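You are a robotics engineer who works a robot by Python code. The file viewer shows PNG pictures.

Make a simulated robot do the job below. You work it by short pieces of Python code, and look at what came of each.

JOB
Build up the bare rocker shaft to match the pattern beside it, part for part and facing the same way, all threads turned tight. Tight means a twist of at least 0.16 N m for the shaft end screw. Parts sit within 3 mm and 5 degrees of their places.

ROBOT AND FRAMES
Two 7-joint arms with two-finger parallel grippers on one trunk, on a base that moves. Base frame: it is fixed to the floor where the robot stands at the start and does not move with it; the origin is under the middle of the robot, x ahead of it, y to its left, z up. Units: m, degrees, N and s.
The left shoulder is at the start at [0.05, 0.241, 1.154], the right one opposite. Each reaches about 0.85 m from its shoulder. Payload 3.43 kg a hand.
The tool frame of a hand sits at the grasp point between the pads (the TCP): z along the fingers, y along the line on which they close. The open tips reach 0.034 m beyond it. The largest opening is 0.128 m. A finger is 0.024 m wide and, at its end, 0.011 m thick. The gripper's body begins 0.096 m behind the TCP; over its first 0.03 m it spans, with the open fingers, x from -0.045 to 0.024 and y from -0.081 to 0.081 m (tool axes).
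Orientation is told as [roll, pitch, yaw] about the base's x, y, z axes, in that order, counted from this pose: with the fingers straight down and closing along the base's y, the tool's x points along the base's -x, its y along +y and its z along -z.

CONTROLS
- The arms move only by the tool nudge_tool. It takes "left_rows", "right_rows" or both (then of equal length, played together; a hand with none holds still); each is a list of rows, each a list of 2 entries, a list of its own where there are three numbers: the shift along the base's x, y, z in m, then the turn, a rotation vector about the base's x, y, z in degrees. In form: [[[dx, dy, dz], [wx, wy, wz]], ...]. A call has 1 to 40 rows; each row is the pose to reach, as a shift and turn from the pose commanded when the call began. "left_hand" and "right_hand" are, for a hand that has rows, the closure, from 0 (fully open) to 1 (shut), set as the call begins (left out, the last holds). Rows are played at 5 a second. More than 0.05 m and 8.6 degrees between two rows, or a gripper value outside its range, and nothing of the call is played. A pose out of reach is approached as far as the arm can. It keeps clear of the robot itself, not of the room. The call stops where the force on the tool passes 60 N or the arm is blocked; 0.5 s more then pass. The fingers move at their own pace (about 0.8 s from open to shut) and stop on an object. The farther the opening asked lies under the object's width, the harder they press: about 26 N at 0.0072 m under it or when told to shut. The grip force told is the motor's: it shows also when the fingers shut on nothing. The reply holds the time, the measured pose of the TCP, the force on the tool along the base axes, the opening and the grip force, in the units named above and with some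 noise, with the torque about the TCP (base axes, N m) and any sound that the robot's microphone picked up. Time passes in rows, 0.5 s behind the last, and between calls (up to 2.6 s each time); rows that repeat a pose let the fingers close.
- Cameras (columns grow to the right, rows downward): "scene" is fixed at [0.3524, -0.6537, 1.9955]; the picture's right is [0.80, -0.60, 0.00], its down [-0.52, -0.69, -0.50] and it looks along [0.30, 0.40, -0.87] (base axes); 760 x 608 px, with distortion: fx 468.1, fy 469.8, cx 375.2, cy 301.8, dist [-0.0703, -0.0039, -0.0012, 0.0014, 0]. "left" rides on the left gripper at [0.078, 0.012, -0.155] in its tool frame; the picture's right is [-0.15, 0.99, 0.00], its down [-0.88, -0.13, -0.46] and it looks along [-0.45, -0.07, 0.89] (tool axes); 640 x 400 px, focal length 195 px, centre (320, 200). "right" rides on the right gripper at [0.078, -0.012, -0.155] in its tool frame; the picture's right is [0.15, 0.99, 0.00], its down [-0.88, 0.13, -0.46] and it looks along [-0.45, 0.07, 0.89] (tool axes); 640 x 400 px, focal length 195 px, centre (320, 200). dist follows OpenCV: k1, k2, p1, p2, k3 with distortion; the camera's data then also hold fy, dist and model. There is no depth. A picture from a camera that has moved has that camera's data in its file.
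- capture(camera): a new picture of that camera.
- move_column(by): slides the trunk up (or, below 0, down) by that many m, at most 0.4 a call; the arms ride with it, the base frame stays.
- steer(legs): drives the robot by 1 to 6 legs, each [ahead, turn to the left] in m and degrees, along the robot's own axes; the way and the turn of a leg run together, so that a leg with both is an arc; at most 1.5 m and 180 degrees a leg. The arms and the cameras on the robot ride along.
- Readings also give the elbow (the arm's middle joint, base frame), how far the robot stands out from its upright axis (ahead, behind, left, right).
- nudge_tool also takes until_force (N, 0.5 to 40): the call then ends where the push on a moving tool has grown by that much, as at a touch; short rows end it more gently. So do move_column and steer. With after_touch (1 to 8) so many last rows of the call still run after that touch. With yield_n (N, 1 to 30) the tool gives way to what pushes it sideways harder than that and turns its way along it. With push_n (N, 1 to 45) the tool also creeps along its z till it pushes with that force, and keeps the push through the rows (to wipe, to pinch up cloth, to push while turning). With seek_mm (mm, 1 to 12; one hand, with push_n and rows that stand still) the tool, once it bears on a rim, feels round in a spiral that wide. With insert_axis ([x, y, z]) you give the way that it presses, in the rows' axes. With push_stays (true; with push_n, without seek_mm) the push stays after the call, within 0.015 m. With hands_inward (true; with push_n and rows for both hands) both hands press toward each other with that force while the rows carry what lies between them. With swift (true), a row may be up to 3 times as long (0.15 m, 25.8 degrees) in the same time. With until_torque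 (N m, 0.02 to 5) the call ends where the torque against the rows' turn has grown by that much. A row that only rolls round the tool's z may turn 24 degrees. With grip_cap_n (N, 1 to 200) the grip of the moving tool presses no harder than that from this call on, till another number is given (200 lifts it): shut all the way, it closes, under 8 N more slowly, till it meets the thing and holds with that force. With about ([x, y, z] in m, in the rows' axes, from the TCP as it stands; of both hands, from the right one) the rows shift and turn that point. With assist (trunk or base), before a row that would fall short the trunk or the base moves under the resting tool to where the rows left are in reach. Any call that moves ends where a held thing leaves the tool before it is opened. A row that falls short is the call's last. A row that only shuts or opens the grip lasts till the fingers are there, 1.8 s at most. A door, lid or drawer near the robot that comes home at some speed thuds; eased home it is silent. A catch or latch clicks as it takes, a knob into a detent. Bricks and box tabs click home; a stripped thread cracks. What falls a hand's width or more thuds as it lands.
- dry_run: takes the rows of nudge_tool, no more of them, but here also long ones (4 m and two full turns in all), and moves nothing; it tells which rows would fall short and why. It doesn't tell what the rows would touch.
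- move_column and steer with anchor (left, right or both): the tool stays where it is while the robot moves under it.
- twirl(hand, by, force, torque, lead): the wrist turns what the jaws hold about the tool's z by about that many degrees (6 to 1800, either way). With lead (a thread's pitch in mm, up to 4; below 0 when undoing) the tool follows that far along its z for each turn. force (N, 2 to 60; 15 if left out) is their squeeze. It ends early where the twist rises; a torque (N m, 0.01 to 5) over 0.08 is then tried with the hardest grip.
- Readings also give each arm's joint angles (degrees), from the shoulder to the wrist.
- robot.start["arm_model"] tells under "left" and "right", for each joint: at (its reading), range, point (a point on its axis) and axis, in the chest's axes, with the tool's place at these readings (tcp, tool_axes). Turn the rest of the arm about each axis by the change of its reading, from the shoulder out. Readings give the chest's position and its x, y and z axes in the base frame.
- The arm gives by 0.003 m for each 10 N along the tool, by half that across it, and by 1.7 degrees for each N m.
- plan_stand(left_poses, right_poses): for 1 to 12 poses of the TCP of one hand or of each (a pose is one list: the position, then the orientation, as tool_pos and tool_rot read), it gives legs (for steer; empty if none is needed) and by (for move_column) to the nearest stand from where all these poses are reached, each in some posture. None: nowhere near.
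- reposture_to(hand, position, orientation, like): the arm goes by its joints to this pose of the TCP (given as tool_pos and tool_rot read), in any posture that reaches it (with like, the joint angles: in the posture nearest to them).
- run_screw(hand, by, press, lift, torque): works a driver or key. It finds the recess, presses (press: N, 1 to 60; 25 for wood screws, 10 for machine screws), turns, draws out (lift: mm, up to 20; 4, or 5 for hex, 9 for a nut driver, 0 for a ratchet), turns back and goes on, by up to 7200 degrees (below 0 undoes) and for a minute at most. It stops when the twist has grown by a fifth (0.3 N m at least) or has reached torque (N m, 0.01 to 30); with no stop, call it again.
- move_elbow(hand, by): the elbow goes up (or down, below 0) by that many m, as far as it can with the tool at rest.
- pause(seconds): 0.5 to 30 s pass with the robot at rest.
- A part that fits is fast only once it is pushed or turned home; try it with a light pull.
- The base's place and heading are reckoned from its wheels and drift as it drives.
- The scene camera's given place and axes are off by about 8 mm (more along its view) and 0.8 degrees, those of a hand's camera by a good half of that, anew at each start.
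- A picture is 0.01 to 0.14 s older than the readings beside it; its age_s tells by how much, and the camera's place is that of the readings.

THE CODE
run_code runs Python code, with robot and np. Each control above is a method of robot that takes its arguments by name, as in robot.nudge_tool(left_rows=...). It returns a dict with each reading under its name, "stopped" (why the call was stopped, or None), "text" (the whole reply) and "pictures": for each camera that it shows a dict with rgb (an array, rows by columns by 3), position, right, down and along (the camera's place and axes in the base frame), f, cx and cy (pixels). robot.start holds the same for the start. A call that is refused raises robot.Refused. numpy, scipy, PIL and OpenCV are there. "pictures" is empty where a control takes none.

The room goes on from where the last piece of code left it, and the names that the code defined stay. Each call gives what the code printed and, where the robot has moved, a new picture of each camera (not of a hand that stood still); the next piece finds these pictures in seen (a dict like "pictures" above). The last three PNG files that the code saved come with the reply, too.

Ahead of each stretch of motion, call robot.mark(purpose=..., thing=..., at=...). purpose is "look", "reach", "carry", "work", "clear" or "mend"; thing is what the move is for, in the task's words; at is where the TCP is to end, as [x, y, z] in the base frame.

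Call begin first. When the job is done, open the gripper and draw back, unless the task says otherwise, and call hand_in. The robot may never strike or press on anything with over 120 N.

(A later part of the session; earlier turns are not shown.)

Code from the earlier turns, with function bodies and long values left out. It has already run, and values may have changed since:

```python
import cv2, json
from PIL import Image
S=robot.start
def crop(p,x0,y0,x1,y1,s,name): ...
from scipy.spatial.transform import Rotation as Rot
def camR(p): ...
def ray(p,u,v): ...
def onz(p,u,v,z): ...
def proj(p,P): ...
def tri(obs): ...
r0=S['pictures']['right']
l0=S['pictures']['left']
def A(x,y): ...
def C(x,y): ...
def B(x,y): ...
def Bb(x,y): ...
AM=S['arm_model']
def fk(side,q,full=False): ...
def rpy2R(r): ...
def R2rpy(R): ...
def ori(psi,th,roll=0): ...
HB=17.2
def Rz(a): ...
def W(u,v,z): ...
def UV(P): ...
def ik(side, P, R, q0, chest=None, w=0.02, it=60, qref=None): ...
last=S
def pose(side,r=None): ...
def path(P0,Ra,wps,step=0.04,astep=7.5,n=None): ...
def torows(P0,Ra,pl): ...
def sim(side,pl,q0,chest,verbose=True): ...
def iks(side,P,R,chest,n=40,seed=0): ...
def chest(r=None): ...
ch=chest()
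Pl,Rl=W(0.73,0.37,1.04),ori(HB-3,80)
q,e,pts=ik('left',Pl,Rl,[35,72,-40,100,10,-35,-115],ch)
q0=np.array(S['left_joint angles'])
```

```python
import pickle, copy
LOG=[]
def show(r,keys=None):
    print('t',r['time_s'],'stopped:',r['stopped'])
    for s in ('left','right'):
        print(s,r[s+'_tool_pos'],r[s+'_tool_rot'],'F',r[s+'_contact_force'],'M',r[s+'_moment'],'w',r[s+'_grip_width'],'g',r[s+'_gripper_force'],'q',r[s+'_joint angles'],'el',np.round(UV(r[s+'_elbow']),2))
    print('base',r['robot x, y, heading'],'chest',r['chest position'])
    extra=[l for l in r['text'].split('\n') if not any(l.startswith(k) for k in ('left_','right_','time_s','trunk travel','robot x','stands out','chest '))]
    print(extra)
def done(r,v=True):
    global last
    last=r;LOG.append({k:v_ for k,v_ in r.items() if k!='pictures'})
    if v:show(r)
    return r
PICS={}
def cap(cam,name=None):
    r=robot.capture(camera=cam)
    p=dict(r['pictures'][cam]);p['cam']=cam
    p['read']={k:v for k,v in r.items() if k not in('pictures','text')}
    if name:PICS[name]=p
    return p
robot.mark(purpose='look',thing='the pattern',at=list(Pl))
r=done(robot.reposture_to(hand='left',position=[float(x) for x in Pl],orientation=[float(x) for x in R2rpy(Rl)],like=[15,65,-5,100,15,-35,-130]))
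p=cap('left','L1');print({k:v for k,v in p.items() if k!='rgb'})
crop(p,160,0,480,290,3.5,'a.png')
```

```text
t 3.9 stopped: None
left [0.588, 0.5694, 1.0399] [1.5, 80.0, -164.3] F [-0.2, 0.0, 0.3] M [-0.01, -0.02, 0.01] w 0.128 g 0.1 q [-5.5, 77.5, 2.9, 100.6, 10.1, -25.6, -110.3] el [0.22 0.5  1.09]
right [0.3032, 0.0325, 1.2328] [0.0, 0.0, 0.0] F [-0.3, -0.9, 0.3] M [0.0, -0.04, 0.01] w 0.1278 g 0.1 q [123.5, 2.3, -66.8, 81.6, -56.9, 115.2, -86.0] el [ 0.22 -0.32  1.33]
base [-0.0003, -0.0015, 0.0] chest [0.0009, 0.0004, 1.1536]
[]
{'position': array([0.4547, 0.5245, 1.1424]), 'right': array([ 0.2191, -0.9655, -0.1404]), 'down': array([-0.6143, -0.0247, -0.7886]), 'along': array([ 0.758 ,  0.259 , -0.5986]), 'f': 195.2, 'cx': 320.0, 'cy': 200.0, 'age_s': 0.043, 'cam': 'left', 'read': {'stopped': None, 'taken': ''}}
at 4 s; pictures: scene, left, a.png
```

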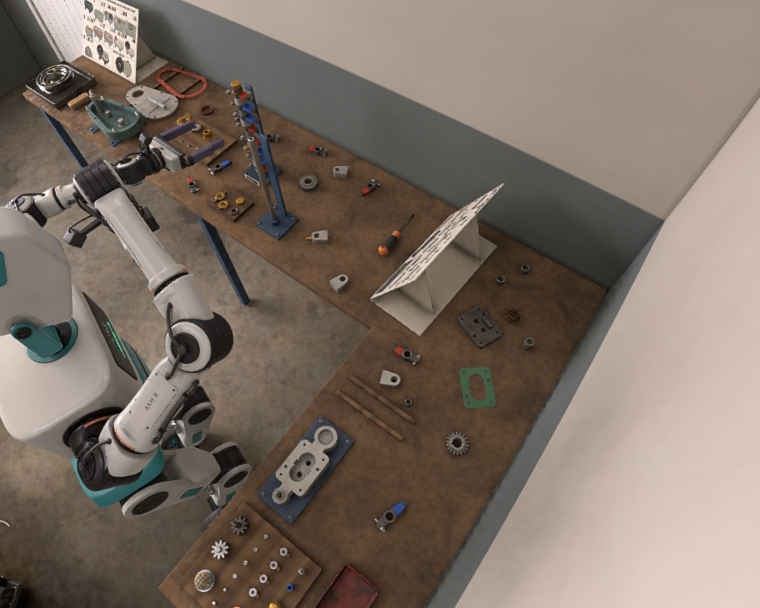

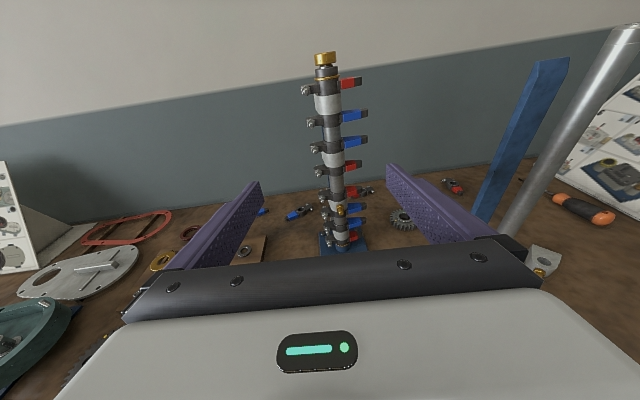

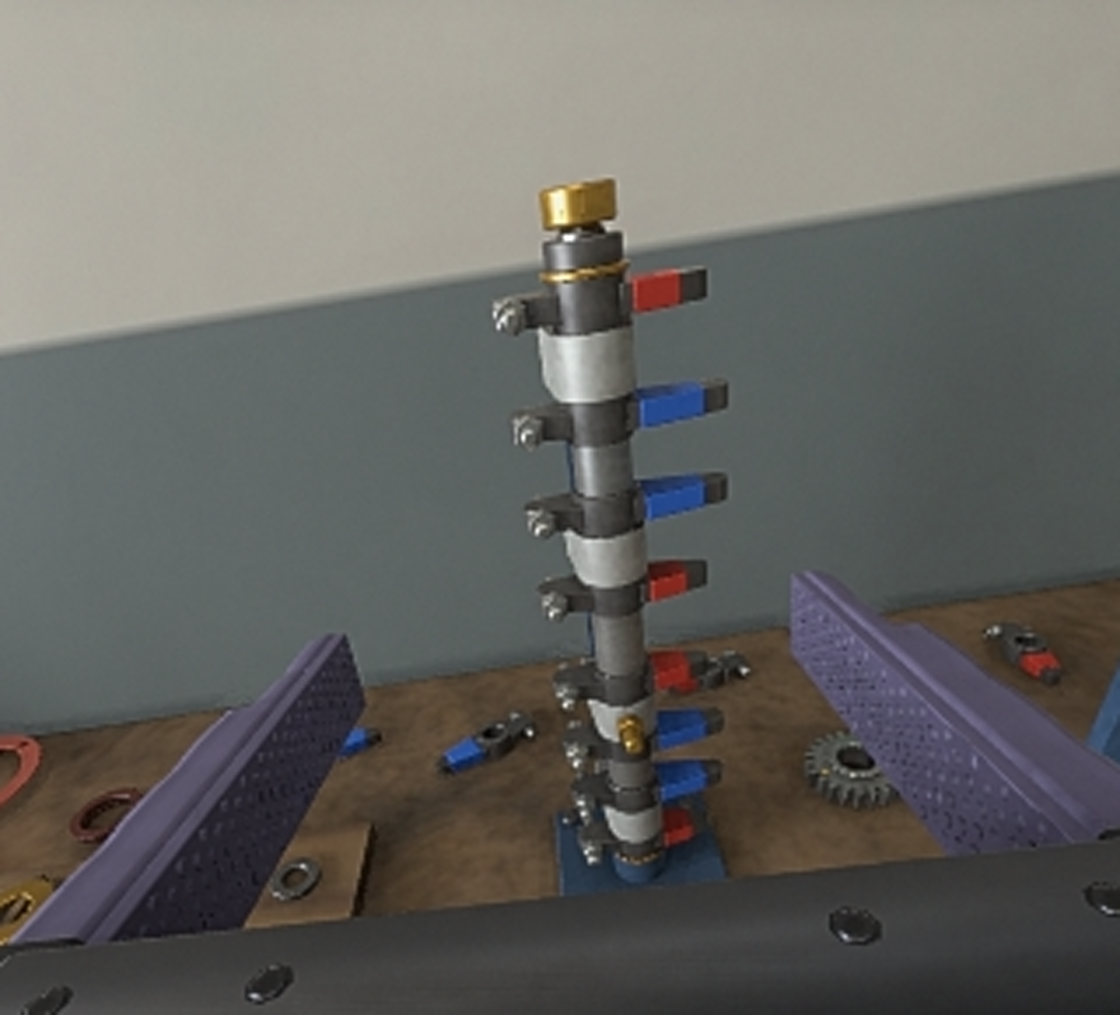

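```python
def capn(cam,name,n=6):
    ps=[cap(cam) for i in range(n)]
    p=dict(ps[-1]);p['rgb']=np.clip(np.mean([q['rgb'].astype(float) for q in ps],0)+.5,0,255).astype(np.uint8)
    for k in('position','right','down','along'):p[k]=np.mean([q[k] for q in ps],0)
    p['spread']=np.std([q['position'] for q in ps],0)
    p['read']=LOG[-1] if LOG else None
    PICS[name]=p
    return p
p=capn('left','L1');print(p['spread'],p['position'])
s1=capn('scene','S1',10)
crop(p,280,40,400,270,5,'a.png')
crop(p,430,0,640,290,4,'b.png')
crop(s1,470,245,560,360,9,'c.png')
```

```text
[0. 0. 0.] [0.4547 0.5245 1.1424]
at 4 s; pictures: a.png, b.png, c.png
```

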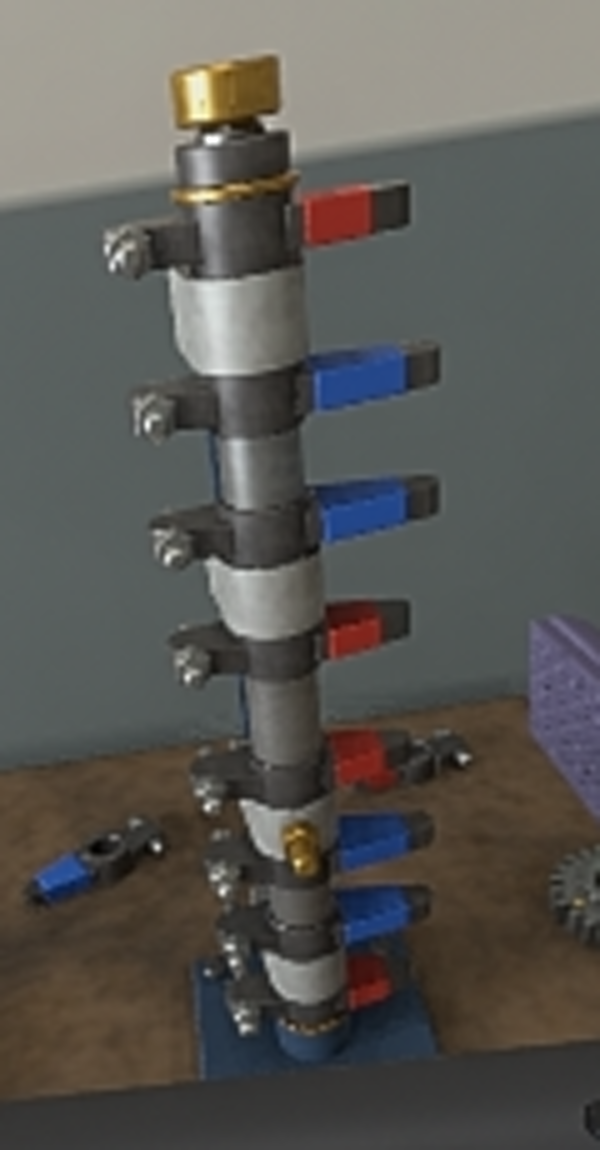

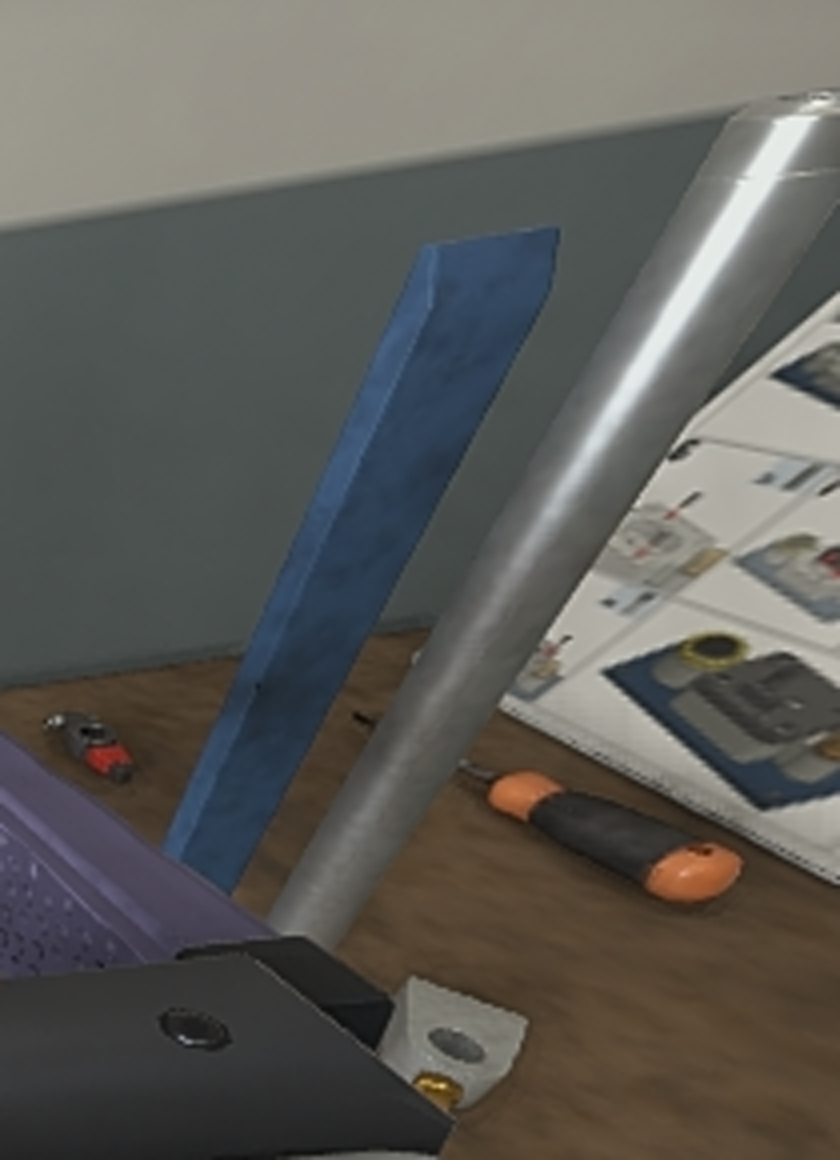

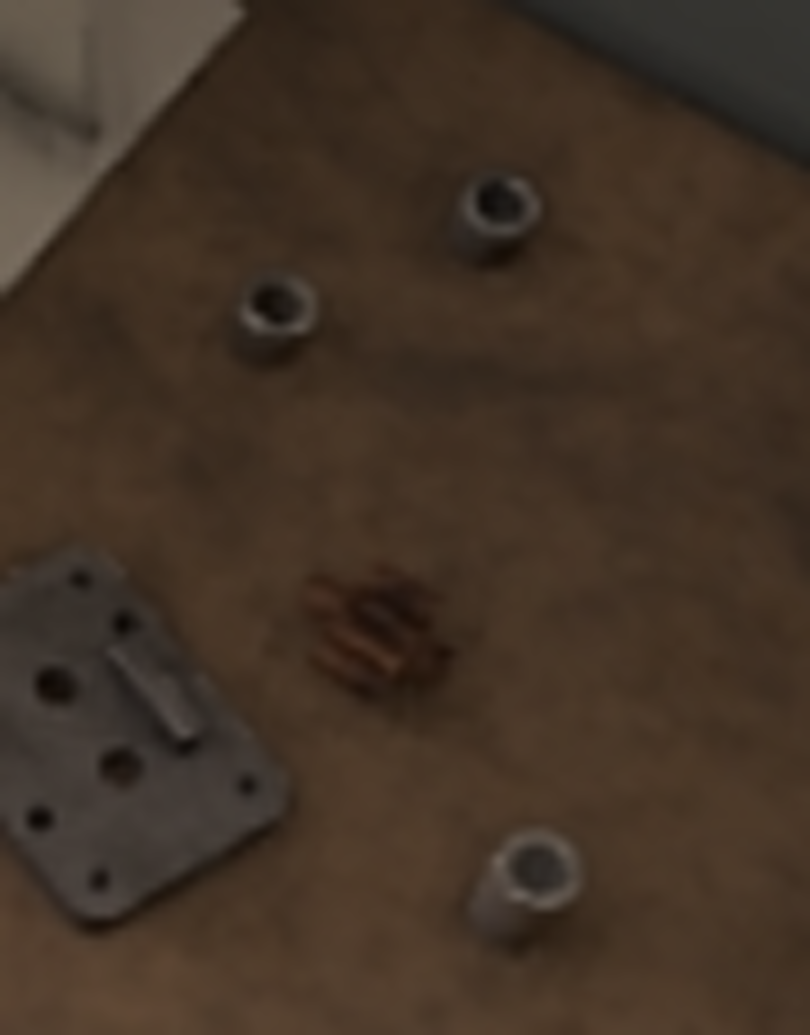

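```python
CMD={}
def cur(side):
    P,R=pose(side)
    if side in CMD:
        Pc,Rc=CMD[side]
        if np.linalg.norm(Pc-P)<0.003 and Rot.from_matrix(Rc@R.T).magnitude()<np.radians(1.0): return Pc,Rc
    return P,R
def go(side,wps,hand=None,step=0.04,astep=7.5,n=None,hold=0,v=True,check=False,start=None,**kw):
    P0,Ra=start or cur(side)
    pl=path(P0,Ra,wps,step,astep,n)
    pl=pl+[pl[-1]]*hold
    rows=torows(P0,Ra,pl)
    if check:
        d=robot.dry_run(**{side+'_rows':rows});print(len(rows),'rows;',d['text']);return d
    a={side+'_rows':rows}
    if hand is not None:a[side+'_hand']=float(hand)
    r=robot.nudge_tool(**a,**kw)
    if r['stopped'] is None: CMD[side]=pl[-1]
    else: CMD.pop(side,None)
    return done(r,v)
CMD['left']=(Pl,Rl)
go('left',[(W(0.81,0.35,1.02),ori(HB-3,80)),(W(0.80,0.35,0.88),ori(HB-3,72))],check=True)
robot.mark(purpose='look',thing='the pattern',at=list(W(0.80,0.35,0.88)))
go('left',[(W(0.81,0.35,1.02),ori(HB-3,80))])
p2=capn('left','L2');capn('scene','S2')
go('left',[(W(0.80,0.35,0.88),ori(HB-3,72))])
p3=capn('left','L3');capn('scene','S3')
crop(p2,240,0,420,275,4,'a.png')
crop(p3,200,0,440,275,4,'b.png')
```

```text
7 rows; every row is in reach
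t 5.0 stopped: None
left [0.6705, 0.5749, 1.0179] [1.0, 80.1, -164.8] F [0.2, -0.3, 0.8] M [0.0, 0.0, -0.01] w 0.128 g 0.1 q [33.0, 63.2, -26.6, 80.4, 17.8, -22.6, -130.4] el [0.29 0.45 1.04]
right [0.3032, 0.0324, 1.2329] [0.0, -0.1, 0.0] F [-0.2, -0.7, 0.5] M [-0.01, 0.02, -0.04] w 0.1278 g 0.0 q [123.4, 2.3, -66.8, 81.8, -57.0, 115.1, -86.0] el [ 0.22 -0.31  1.33]
base [-0.0003, -0.0015, 0.0] chest [0.0009, 0.0004, 1.1543]
["left joints allow a turn about the tool's z of: [130.0, -360.0]"]
t 6.3 stopped: None
left [0.6618, 0.572, 0.8783] [-0.2, 72.0, -166.2] F [0.6, 0.9, 1.0] M [0.03, 0.0, 0.03] w 0.128 g 0.0 q [26.9, 55.7, -28.4, 69.9, 12.9, -15.9, -129.8] el [0.29 0.42 1.  ]
right [0.3031, 0.0325, 1.2329] [0.0, 0.0, 0.0] F [0.8, 0.0, 0.1] M [-0.01, 0.0, 0.02] w 0.1278 g 0.1 q [123.5, 2.3, -66.8, 81.5, -56.9, 115.2, -86.1] el [ 0.22 -0.32  1.33]
base [-0.0003, -0.0015, 0.0] chest [0.0008, 0.0004, 1.1534]
["left joints allow a turn about the tool's z of: [150.0, -360.0]"]
at 6 s; pictures: scene, left, a.png, b.png
```

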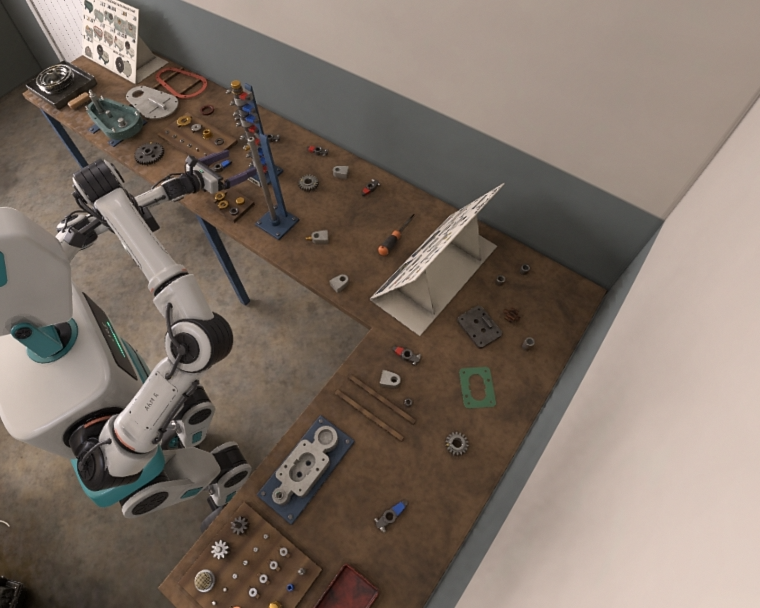

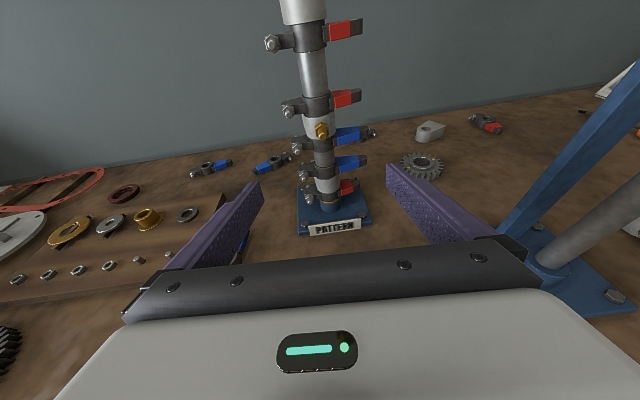

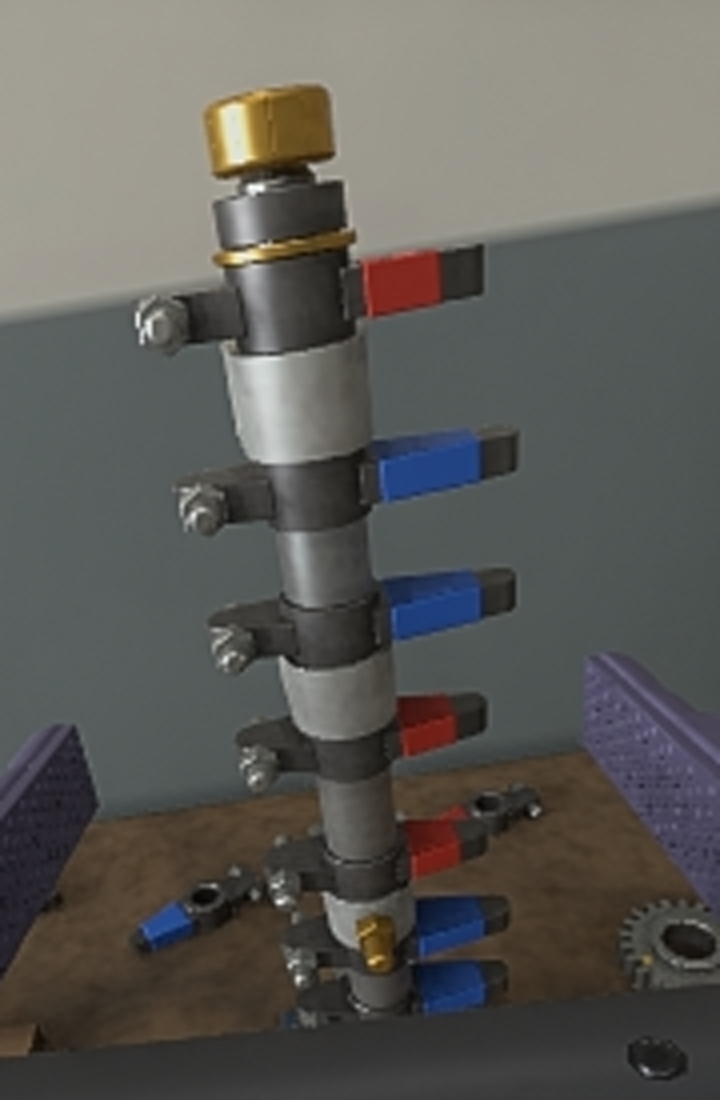

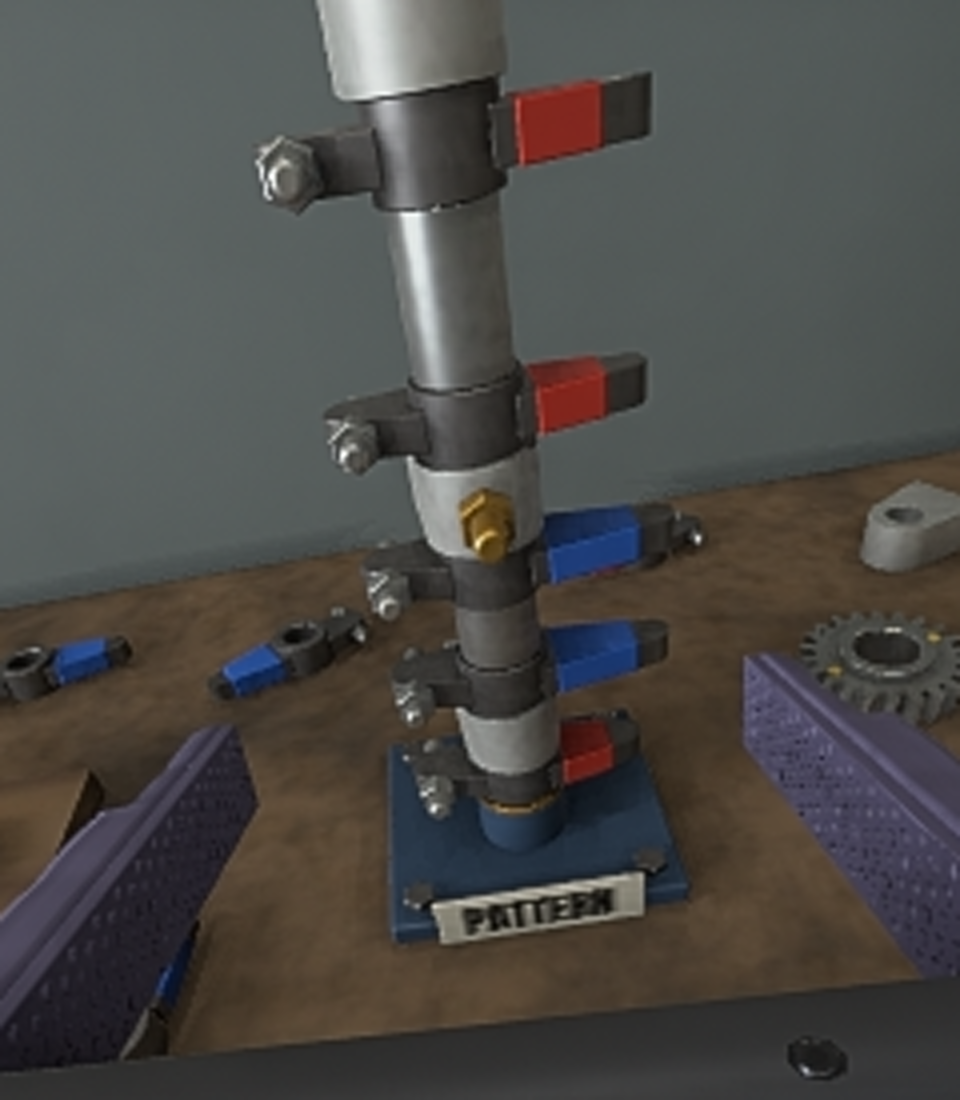

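```python
def gcrop(p,x0,y0,x1,y1,s,name=None,pts=None,grid=10,gain=1.0,lines=None):
    im=(p['rgb'] if isinstance(p,dict) else p)
    c=cv2.resize(im[y0:y1,x0:x1],None,fx=s,fy=s,interpolation=cv2.INTER_CUBIC)
    c=np.clip(c.astype(float)*gain,0,255).astype(np.uint8).copy()
    f=lambda u,v:((u-x0+.5)*s-.5,(v-y0+.5)*s-.5)
    if grid:
        for u in range(int(np.ceil(x0/grid))*grid,x1,grid):
            a=int(round(f(u,0)[0]));cv2.line(c,(a,0),(a,8),(255,255,0),1);cv2.putText(c,str(u),(a-12,20),0,0.38,(255,255,0),1)
        for v in range(int(np.ceil(y0/grid))*grid,y1,grid):
            a=int(round(f(0,v)[1]));cv2.line(c,(0,a),(8,a),(255,255,0),1);cv2.putText(c,str(v),(10,a+4),0,0.38,(255,255,0),1)
    if pts is not None:
        for u,v in np.atleast_2d(pts):
            a,b=f(u,v);cv2.circle(c,(int(a*16),int(b*16)),32,(0,255,0),-1,cv2.LINE_AA,4)
    for L in (lines or []):
        L=np.array([f(u,v) for u,v in L]);cv2.polylines(c,[(L*16).astype(np.int32)],False,(0,255,0),1,cv2.LINE_AA,4)
    if name:Image.fromarray(c).save(name)
    return c
# nominal mounts
def mount(p,r,side):
    P,R=pose(side,r);return R.T@(p['position']-P),R.T@camR(p).T
print(mount(l0,S,'left'));print(mount(r0,S,'right'));print(mount(p3,last,'left'));print(mount(p2,p2['read'],'left'))
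P,R=pose('left')
tips=np.array([[x,y,z] for x in(-.012,.012) for y in (-.064,.064) for z in (0.034,0.0,-0.03)])
print(proj(p3,tips@R.T+P))
gcrop(p2,225,150,415,250,7,'a.png',pts=proj(p3,tips@R.T+P),gain=1.5)
gcrop(r0,215,150,415,250,7,'b.png',pts=proj(r0,tips@pose('right',S)[1].T+pose('right',S)[0]),gain=1.2)
```

```text
(array([ 0.0778,  0.0115, -0.1575]), array([[-0.1452, -0.8809, -0.4504],
       [ 0.9894, -0.1291, -0.0664],
       [ 0.0003, -0.4554,  0.8904]]))
(array([ 0.077 , -0.0116, -0.1565]), array([[ 0.1471, -0.8804, -0.4507],
       [ 0.9891,  0.1308,  0.0672],
       [-0.0002, -0.4557,  0.8901]]))
(array([ 0.0757,  0.0105, -0.1558]), array([[-0.1465, -0.8815, -0.4489],
       [ 0.9892, -0.1303, -0.0673],
       [ 0.0009, -0.4539,  0.891 ]]))
(array([ 0.0784,  0.0127, -0.1558]), array([[-0.148 , -0.8802, -0.451 ],
       [ 0.989 , -0.1321, -0.0667],
       [-0.0008, -0.4558,  0.8901]]))
[[264.4927 200.7647]
 [255.2809 217.338 ]
 [244.1903 237.2915]
 [382.8114 184.9101]
 [393.6782 199.5501]
 [406.9652 217.4506]
 [258.1558 180.4334]
 [247.2549 194.4698]
 [233.8715 211.703 ]
 [382.7611 162.7958]
 [394.3335 174.3086]
 [408.7927 188.6933]]
at 6 s; pictures: a.png, b.png
```

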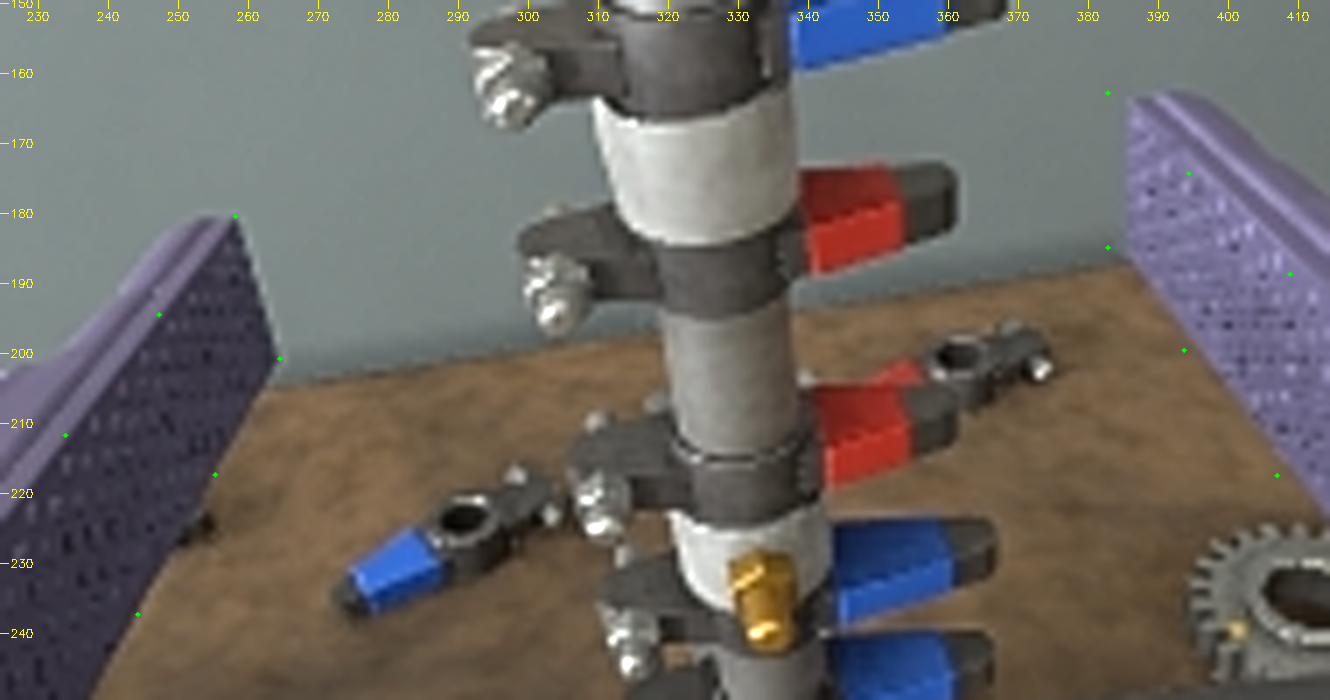

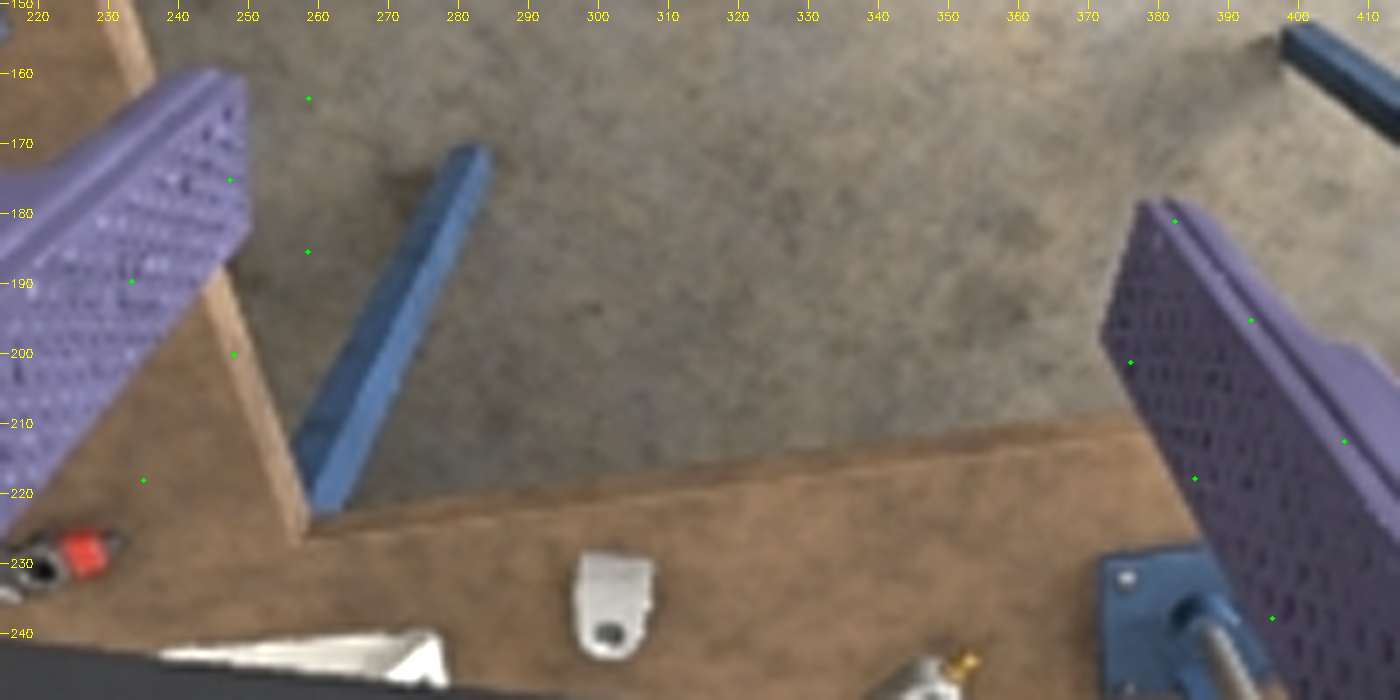

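```python
robot.mark(purpose='reach',thing='first brass washer',at=list(W(0.745,0.39,0.78)))
go('left',[(W(0.70,0.385,0.85),ori(HB,50))],hand=0.5)
p4=capn('left','L4');capn('scene','S4')
print(mount(p4,last,'left'))
gcrop(p4,230,110,450,270,5.5,'a.png',gain=1.2)
gcrop(p4,100,0,640,290,2.5,'b.png',grid=50,gain=1.2)
```

```text
t 7.6 stopped: None
left [0.5563, 0.5761, 0.8501] [-0.2, 50.0, -162.9] F [0.2, 0.1, -0.3] M [0.02, 0.0, -0.03] w 0.0643 g 0.1 q [21.5, 77.2, -37.2, 89.4, 41.8, -33.0, -132.3] el [0.25 0.49 1.09]
right [0.3032, 0.0324, 1.2328] [0.0, 0.0, 0.0] F [-1.2, -0.9, -0.1] M [0.01, 0.01, -0.02] w 0.1278 g 0.1 q [123.5, 2.3, -66.8, 81.6, -56.9, 115.2, -86.1] el [ 0.22 -0.32  1.33]
base [-0.0003, -0.0015, 0.0] chest [0.0009, 0.0003, 1.1535]
["left joints allow a turn about the tool's z of: [40.0, -360.0]"]
(array([ 0.0776,  0.0114, -0.1566]), array([[-0.1453, -0.8807, -0.4508],
       [ 0.9893, -0.1297, -0.0654],
       [-0.001 , -0.4556,  0.8902]]))
at 8 s; pictures: scene, left, a.png, b.png
```

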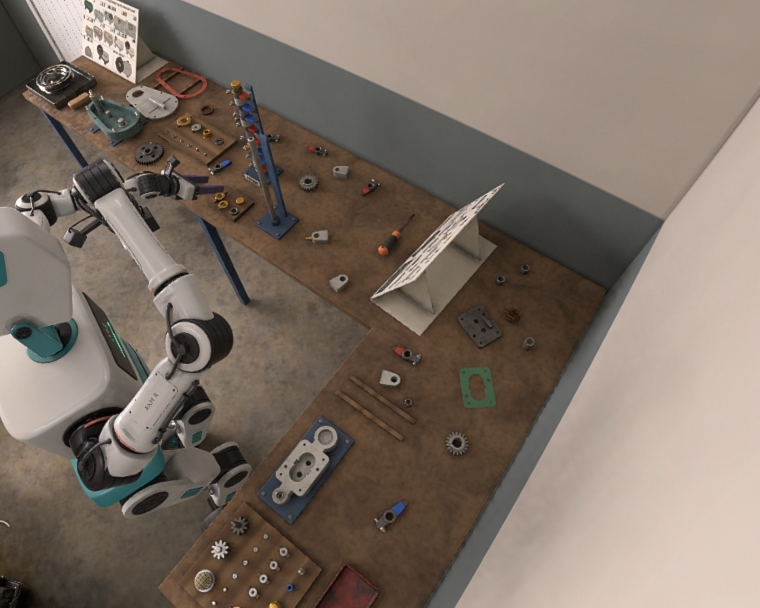

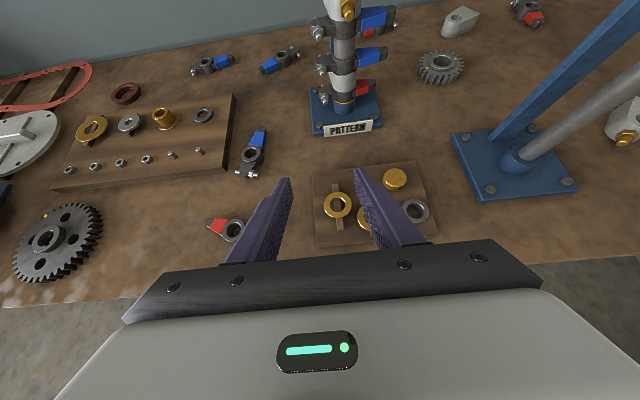

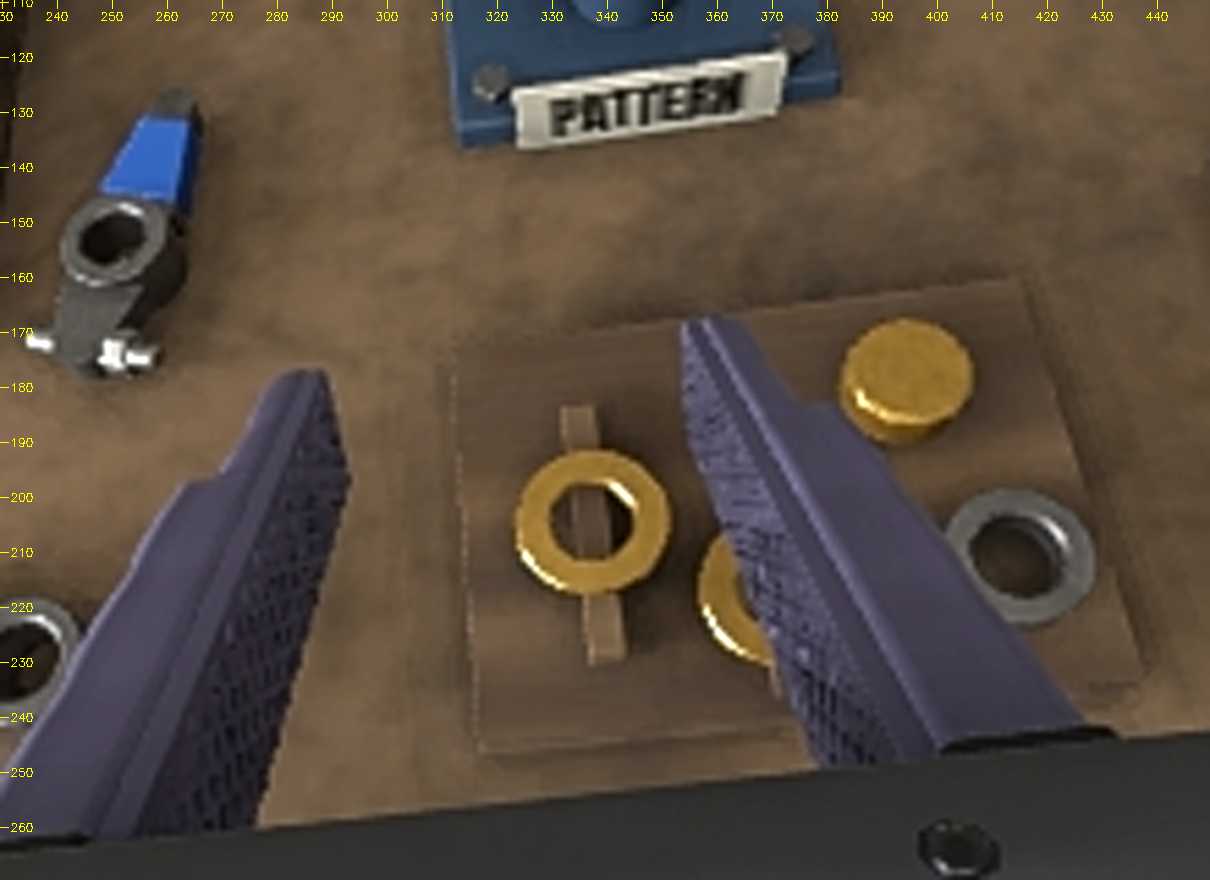

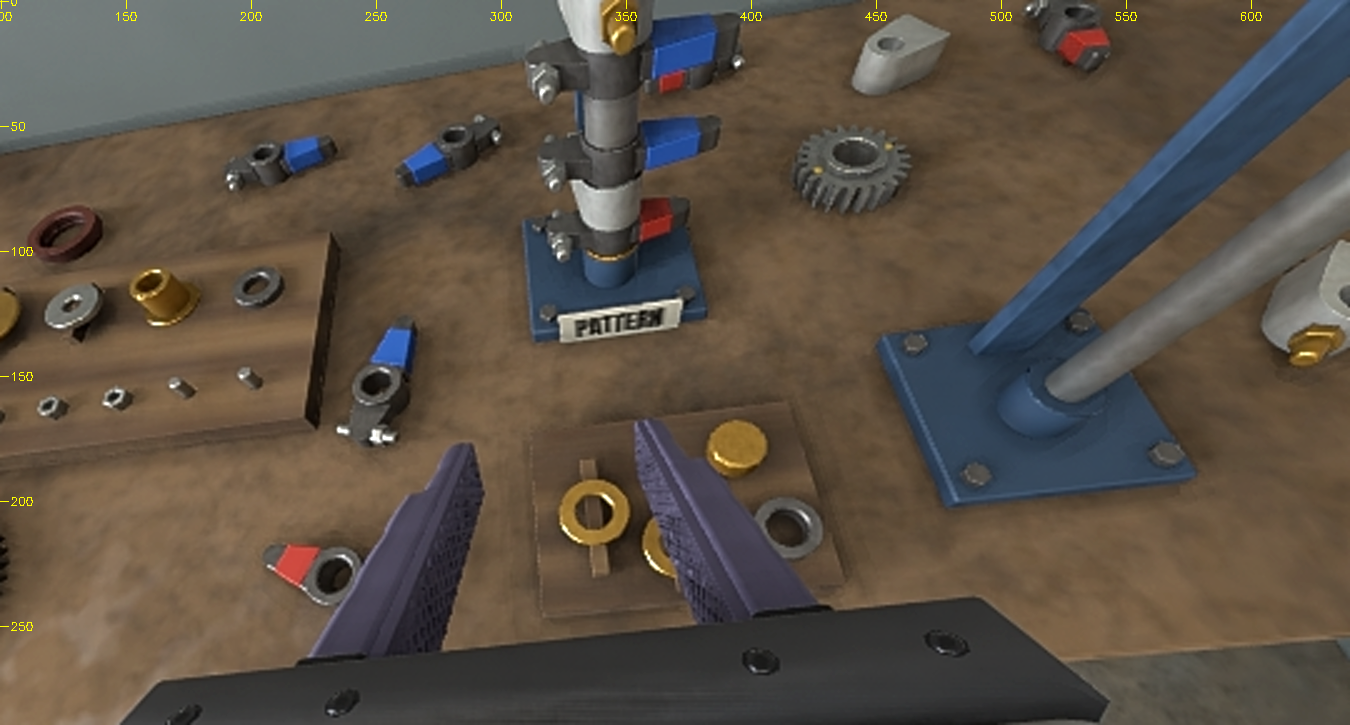

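```python
l0['cam']='left';r0['cam']='right';l0['read']=S;r0['read']=S
PICS['L0']=l0;PICS['R0']=r0
def ortho(p,u0,u1,v0,v1,z,res=0.001):
    us=np.arange(u1,u0,-res);vs=np.arange(v1,v0,-res)
    U,V=np.meshgrid(us,vs,indexing='ij')
    P=np.stack([U.ravel(),V.ravel(),np.full(U.size,z)],1)@Rz(HB).T
    uv=proj(p,P).astype(np.float32)
    front=((P-p['position'])@np.array(p['along']))>0.02
    uv[~front]=-100
    return cv2.remap(p['rgb'],uv[:,0].reshape(U.shape),uv[:,1].reshape(U.shape),cv2.INTER_CUBIC)
ims=[ortho(PICS[k],0.6,1.22,-0.1,0.95,0.745,0.0015) for k in ('L4','L3','L1','S1','L0','R0')]
Image.fromarray(np.vstack([np.hstack(ims[i:i+2]) for i in (0,2,4)])).save('a.png')
```

```text
at 8 s; pictures: a.png
```

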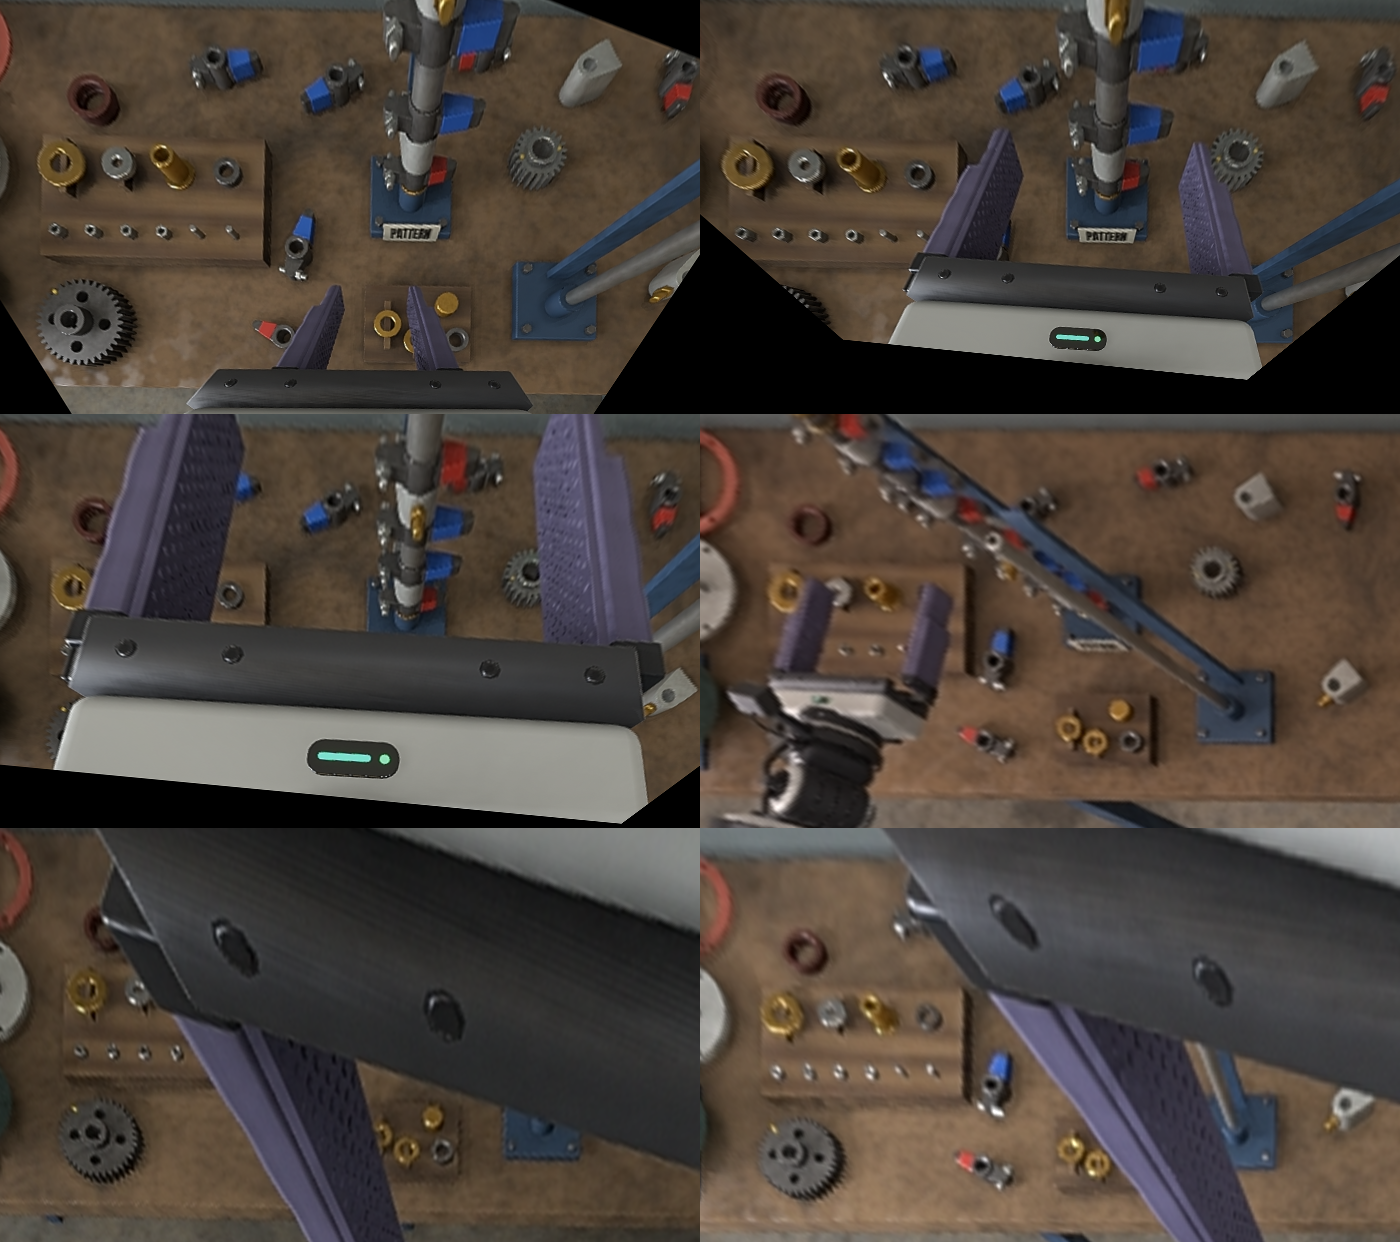

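```python
CAL={'left':np.zeros(6),'right':np.zeros(6),'scene':np.zeros(6)}
BASE={0:np.zeros(3)}   # stand -> (dx,dy,dyaw deg): odometry frame -> true frame
STAND=0
for k,p in PICS.items(): p.setdefault('stand',0)
def fix(p,cal=None,base=None):
    d=(cal or CAL)[p['cam']];R=camR(p).T
    U_,_,Vt=np.linalg.svd(R);R=U_@Vt
    pos=np.array(p['position'])+R@d[:3];R=R@Rot.from_rotvec(d[3:]).as_matrix()
    if p['cam']!='scene':
        b=(base or BASE)[p.get('stand',STAND)];Q=Rz(b[2]);pos=Q@pos+np.array([b[0],b[1],0]);R=Q@R
    q=dict(p);q['position']=pos;q['right'],q['down'],q['along']=R.T
    return q
def gmask(p):
    im=p['rgb'].astype(int);m=np.ones(im.shape[:2],np.uint8)
    # bench wood only: brownish pixels
    r,g,b=[cv2.GaussianBlur(im[...,i].astype(np.float32),(0,0),1.0) for i in range(3)]
    m=((r>g*1.1)&(r<g*1.6)&(g>b*1.08)&(g<b*1.7)&(r>35)&(r<190)).astype(np.uint8)
    return cv2.erode(m,np.ones((3,3),np.uint8))
def orth2(p,box,z,res):
    q=fix(p);im=ortho(q,*box,z,res).astype(np.float32).mean(2)
    q2=dict(q);q2['rgb']=gmask(p)*255;m=ortho(q2,*box,z,res)>200
    mf=m.astype(np.float32);lg=np.log(im+5)
    bl=lambda s:cv2.GaussianBlur(lg*mf,(0,0),s)/(cv2.GaussianBlur(mf,(0,0),s)+1e-6)
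    return bl,m,q
def match(ka,kb,box,z,res=0.001,hw=22,sr=10,stepm=18,sig=1.5,thr=0.75):
    ba,ma,qa=orth2(PICS[ka],box,z,res);bb,mb,qb=orth2(PICS[kb],box,z,res)
    a=(ba(sig)-ba(sig*6))*ma;b=(bb(sig)-bb(sig*6))*mb
    out=[];H,Wd=a.shape
    for i in range(hw+sr,H-hw-sr,stepm):
        for j in range(hw+sr,Wd-hw-sr,stepm):
            if ma[i-hw:i+hw+1,j-hw:j+hw+1].mean()<0.97 or mb[i-hw:i+hw+1,j-hw:j+hw+1].mean()<0.9:continue
            c=cv2.matchTemplate(b[i-hw-sr:i+hw+sr+1,j-hw-sr:j+hw+sr+1].astype(np.float32),a[i-hw:i+hw+1,j-hw:j+hw+1].astype(np.float32),cv2.TM_CCOEFF_NORMED)
            y,x=np.unravel_index(c.argmax(),c.shape)
            if c[y,x]<thr or min(x,y)==0 or max(x,y)==2*sr:continue
            g=np.array([c[y+1,x]-c[y-1,x],c[y,x+1]-c[y,x-1]])/2
            hxy=(c[y+1,x+1]+c[y-1,x-1]-c[y+1,x-1]-c[y-1,x+1])/4
            Hs=np.array([[c[y+1,x]+c[y-1,x]-2*c[y,x],hxy],[hxy,c[y,x+1]+c[y,x-1]-2*c[y,x]]])
            ev=np.linalg.eigvalsh(-Hs)
            if ev[0]<=0 or ev[1]/ev[0]>8:continue
            dy,dx=-np.linalg.solve(Hs,g)
            Pa=W(box[1]-i*res,box[3]-j*res,z);Pb=W(box[1]-(i+y-sr+dy)*res,box[3]-(j+x-sr+dx)*res,z)
            out.append((ka,proj(qa,Pa),kb,proj(qb,Pb),c[y,x],UV(Pa),UV(Pb-Pa)))
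    return out
box=(0.65,1.2,-0.3,1.0)
M=[]
for a,b in [('L4','L3'),('L3','L2'),('L3','L1'),('L4','L1'),('L2','L1')]:
    m=match(a,b,box,0.745,sr=14);M+=m;print(a,b,len(m),np.median([x[6] for x in m],0) if m else '')
for a,b in [('L4','L0'),('L4','S1'),('L4','R0'),('L0','S1'),('R0','S1'),('L3','S1')]:
    m=match(a,b,box,0.745,res=0.002,hw=16,sr=20,stepm=10,sig=2,thr=0.7);M+=m;print(a,b,len(m),np.median([x[6] for x in m],0) if m else '')
```

```text
L4 L3 223 [-0.0015  0.0056  0.    ]
L3 L2 120 [-0.0071  0.0065  0.    ]
L3 L1 48 [-0.0076 -0.0016  0.    ]
L4 L1 106 [-0.0067  0.004   0.    ]
L2 L1 112 [ 0.0011 -0.0021  0.    ]
L4 L0 15 [ 0.0118 -0.0077  0.    ]
L4 S1 61 [0.005  0.0218 0.    ]
L4 R0 41 [-0.0142 -0.008   0.    ]
L0 S1 4 [-0.0103 -0.0123  0.    ]
R0 S1 34 [ 0.0178 -0.0018  0.    ]
L3 S1 82 [0.0073 0.0191 0.    ]
at 8 s; pictures: none, as the robot has not moved
```

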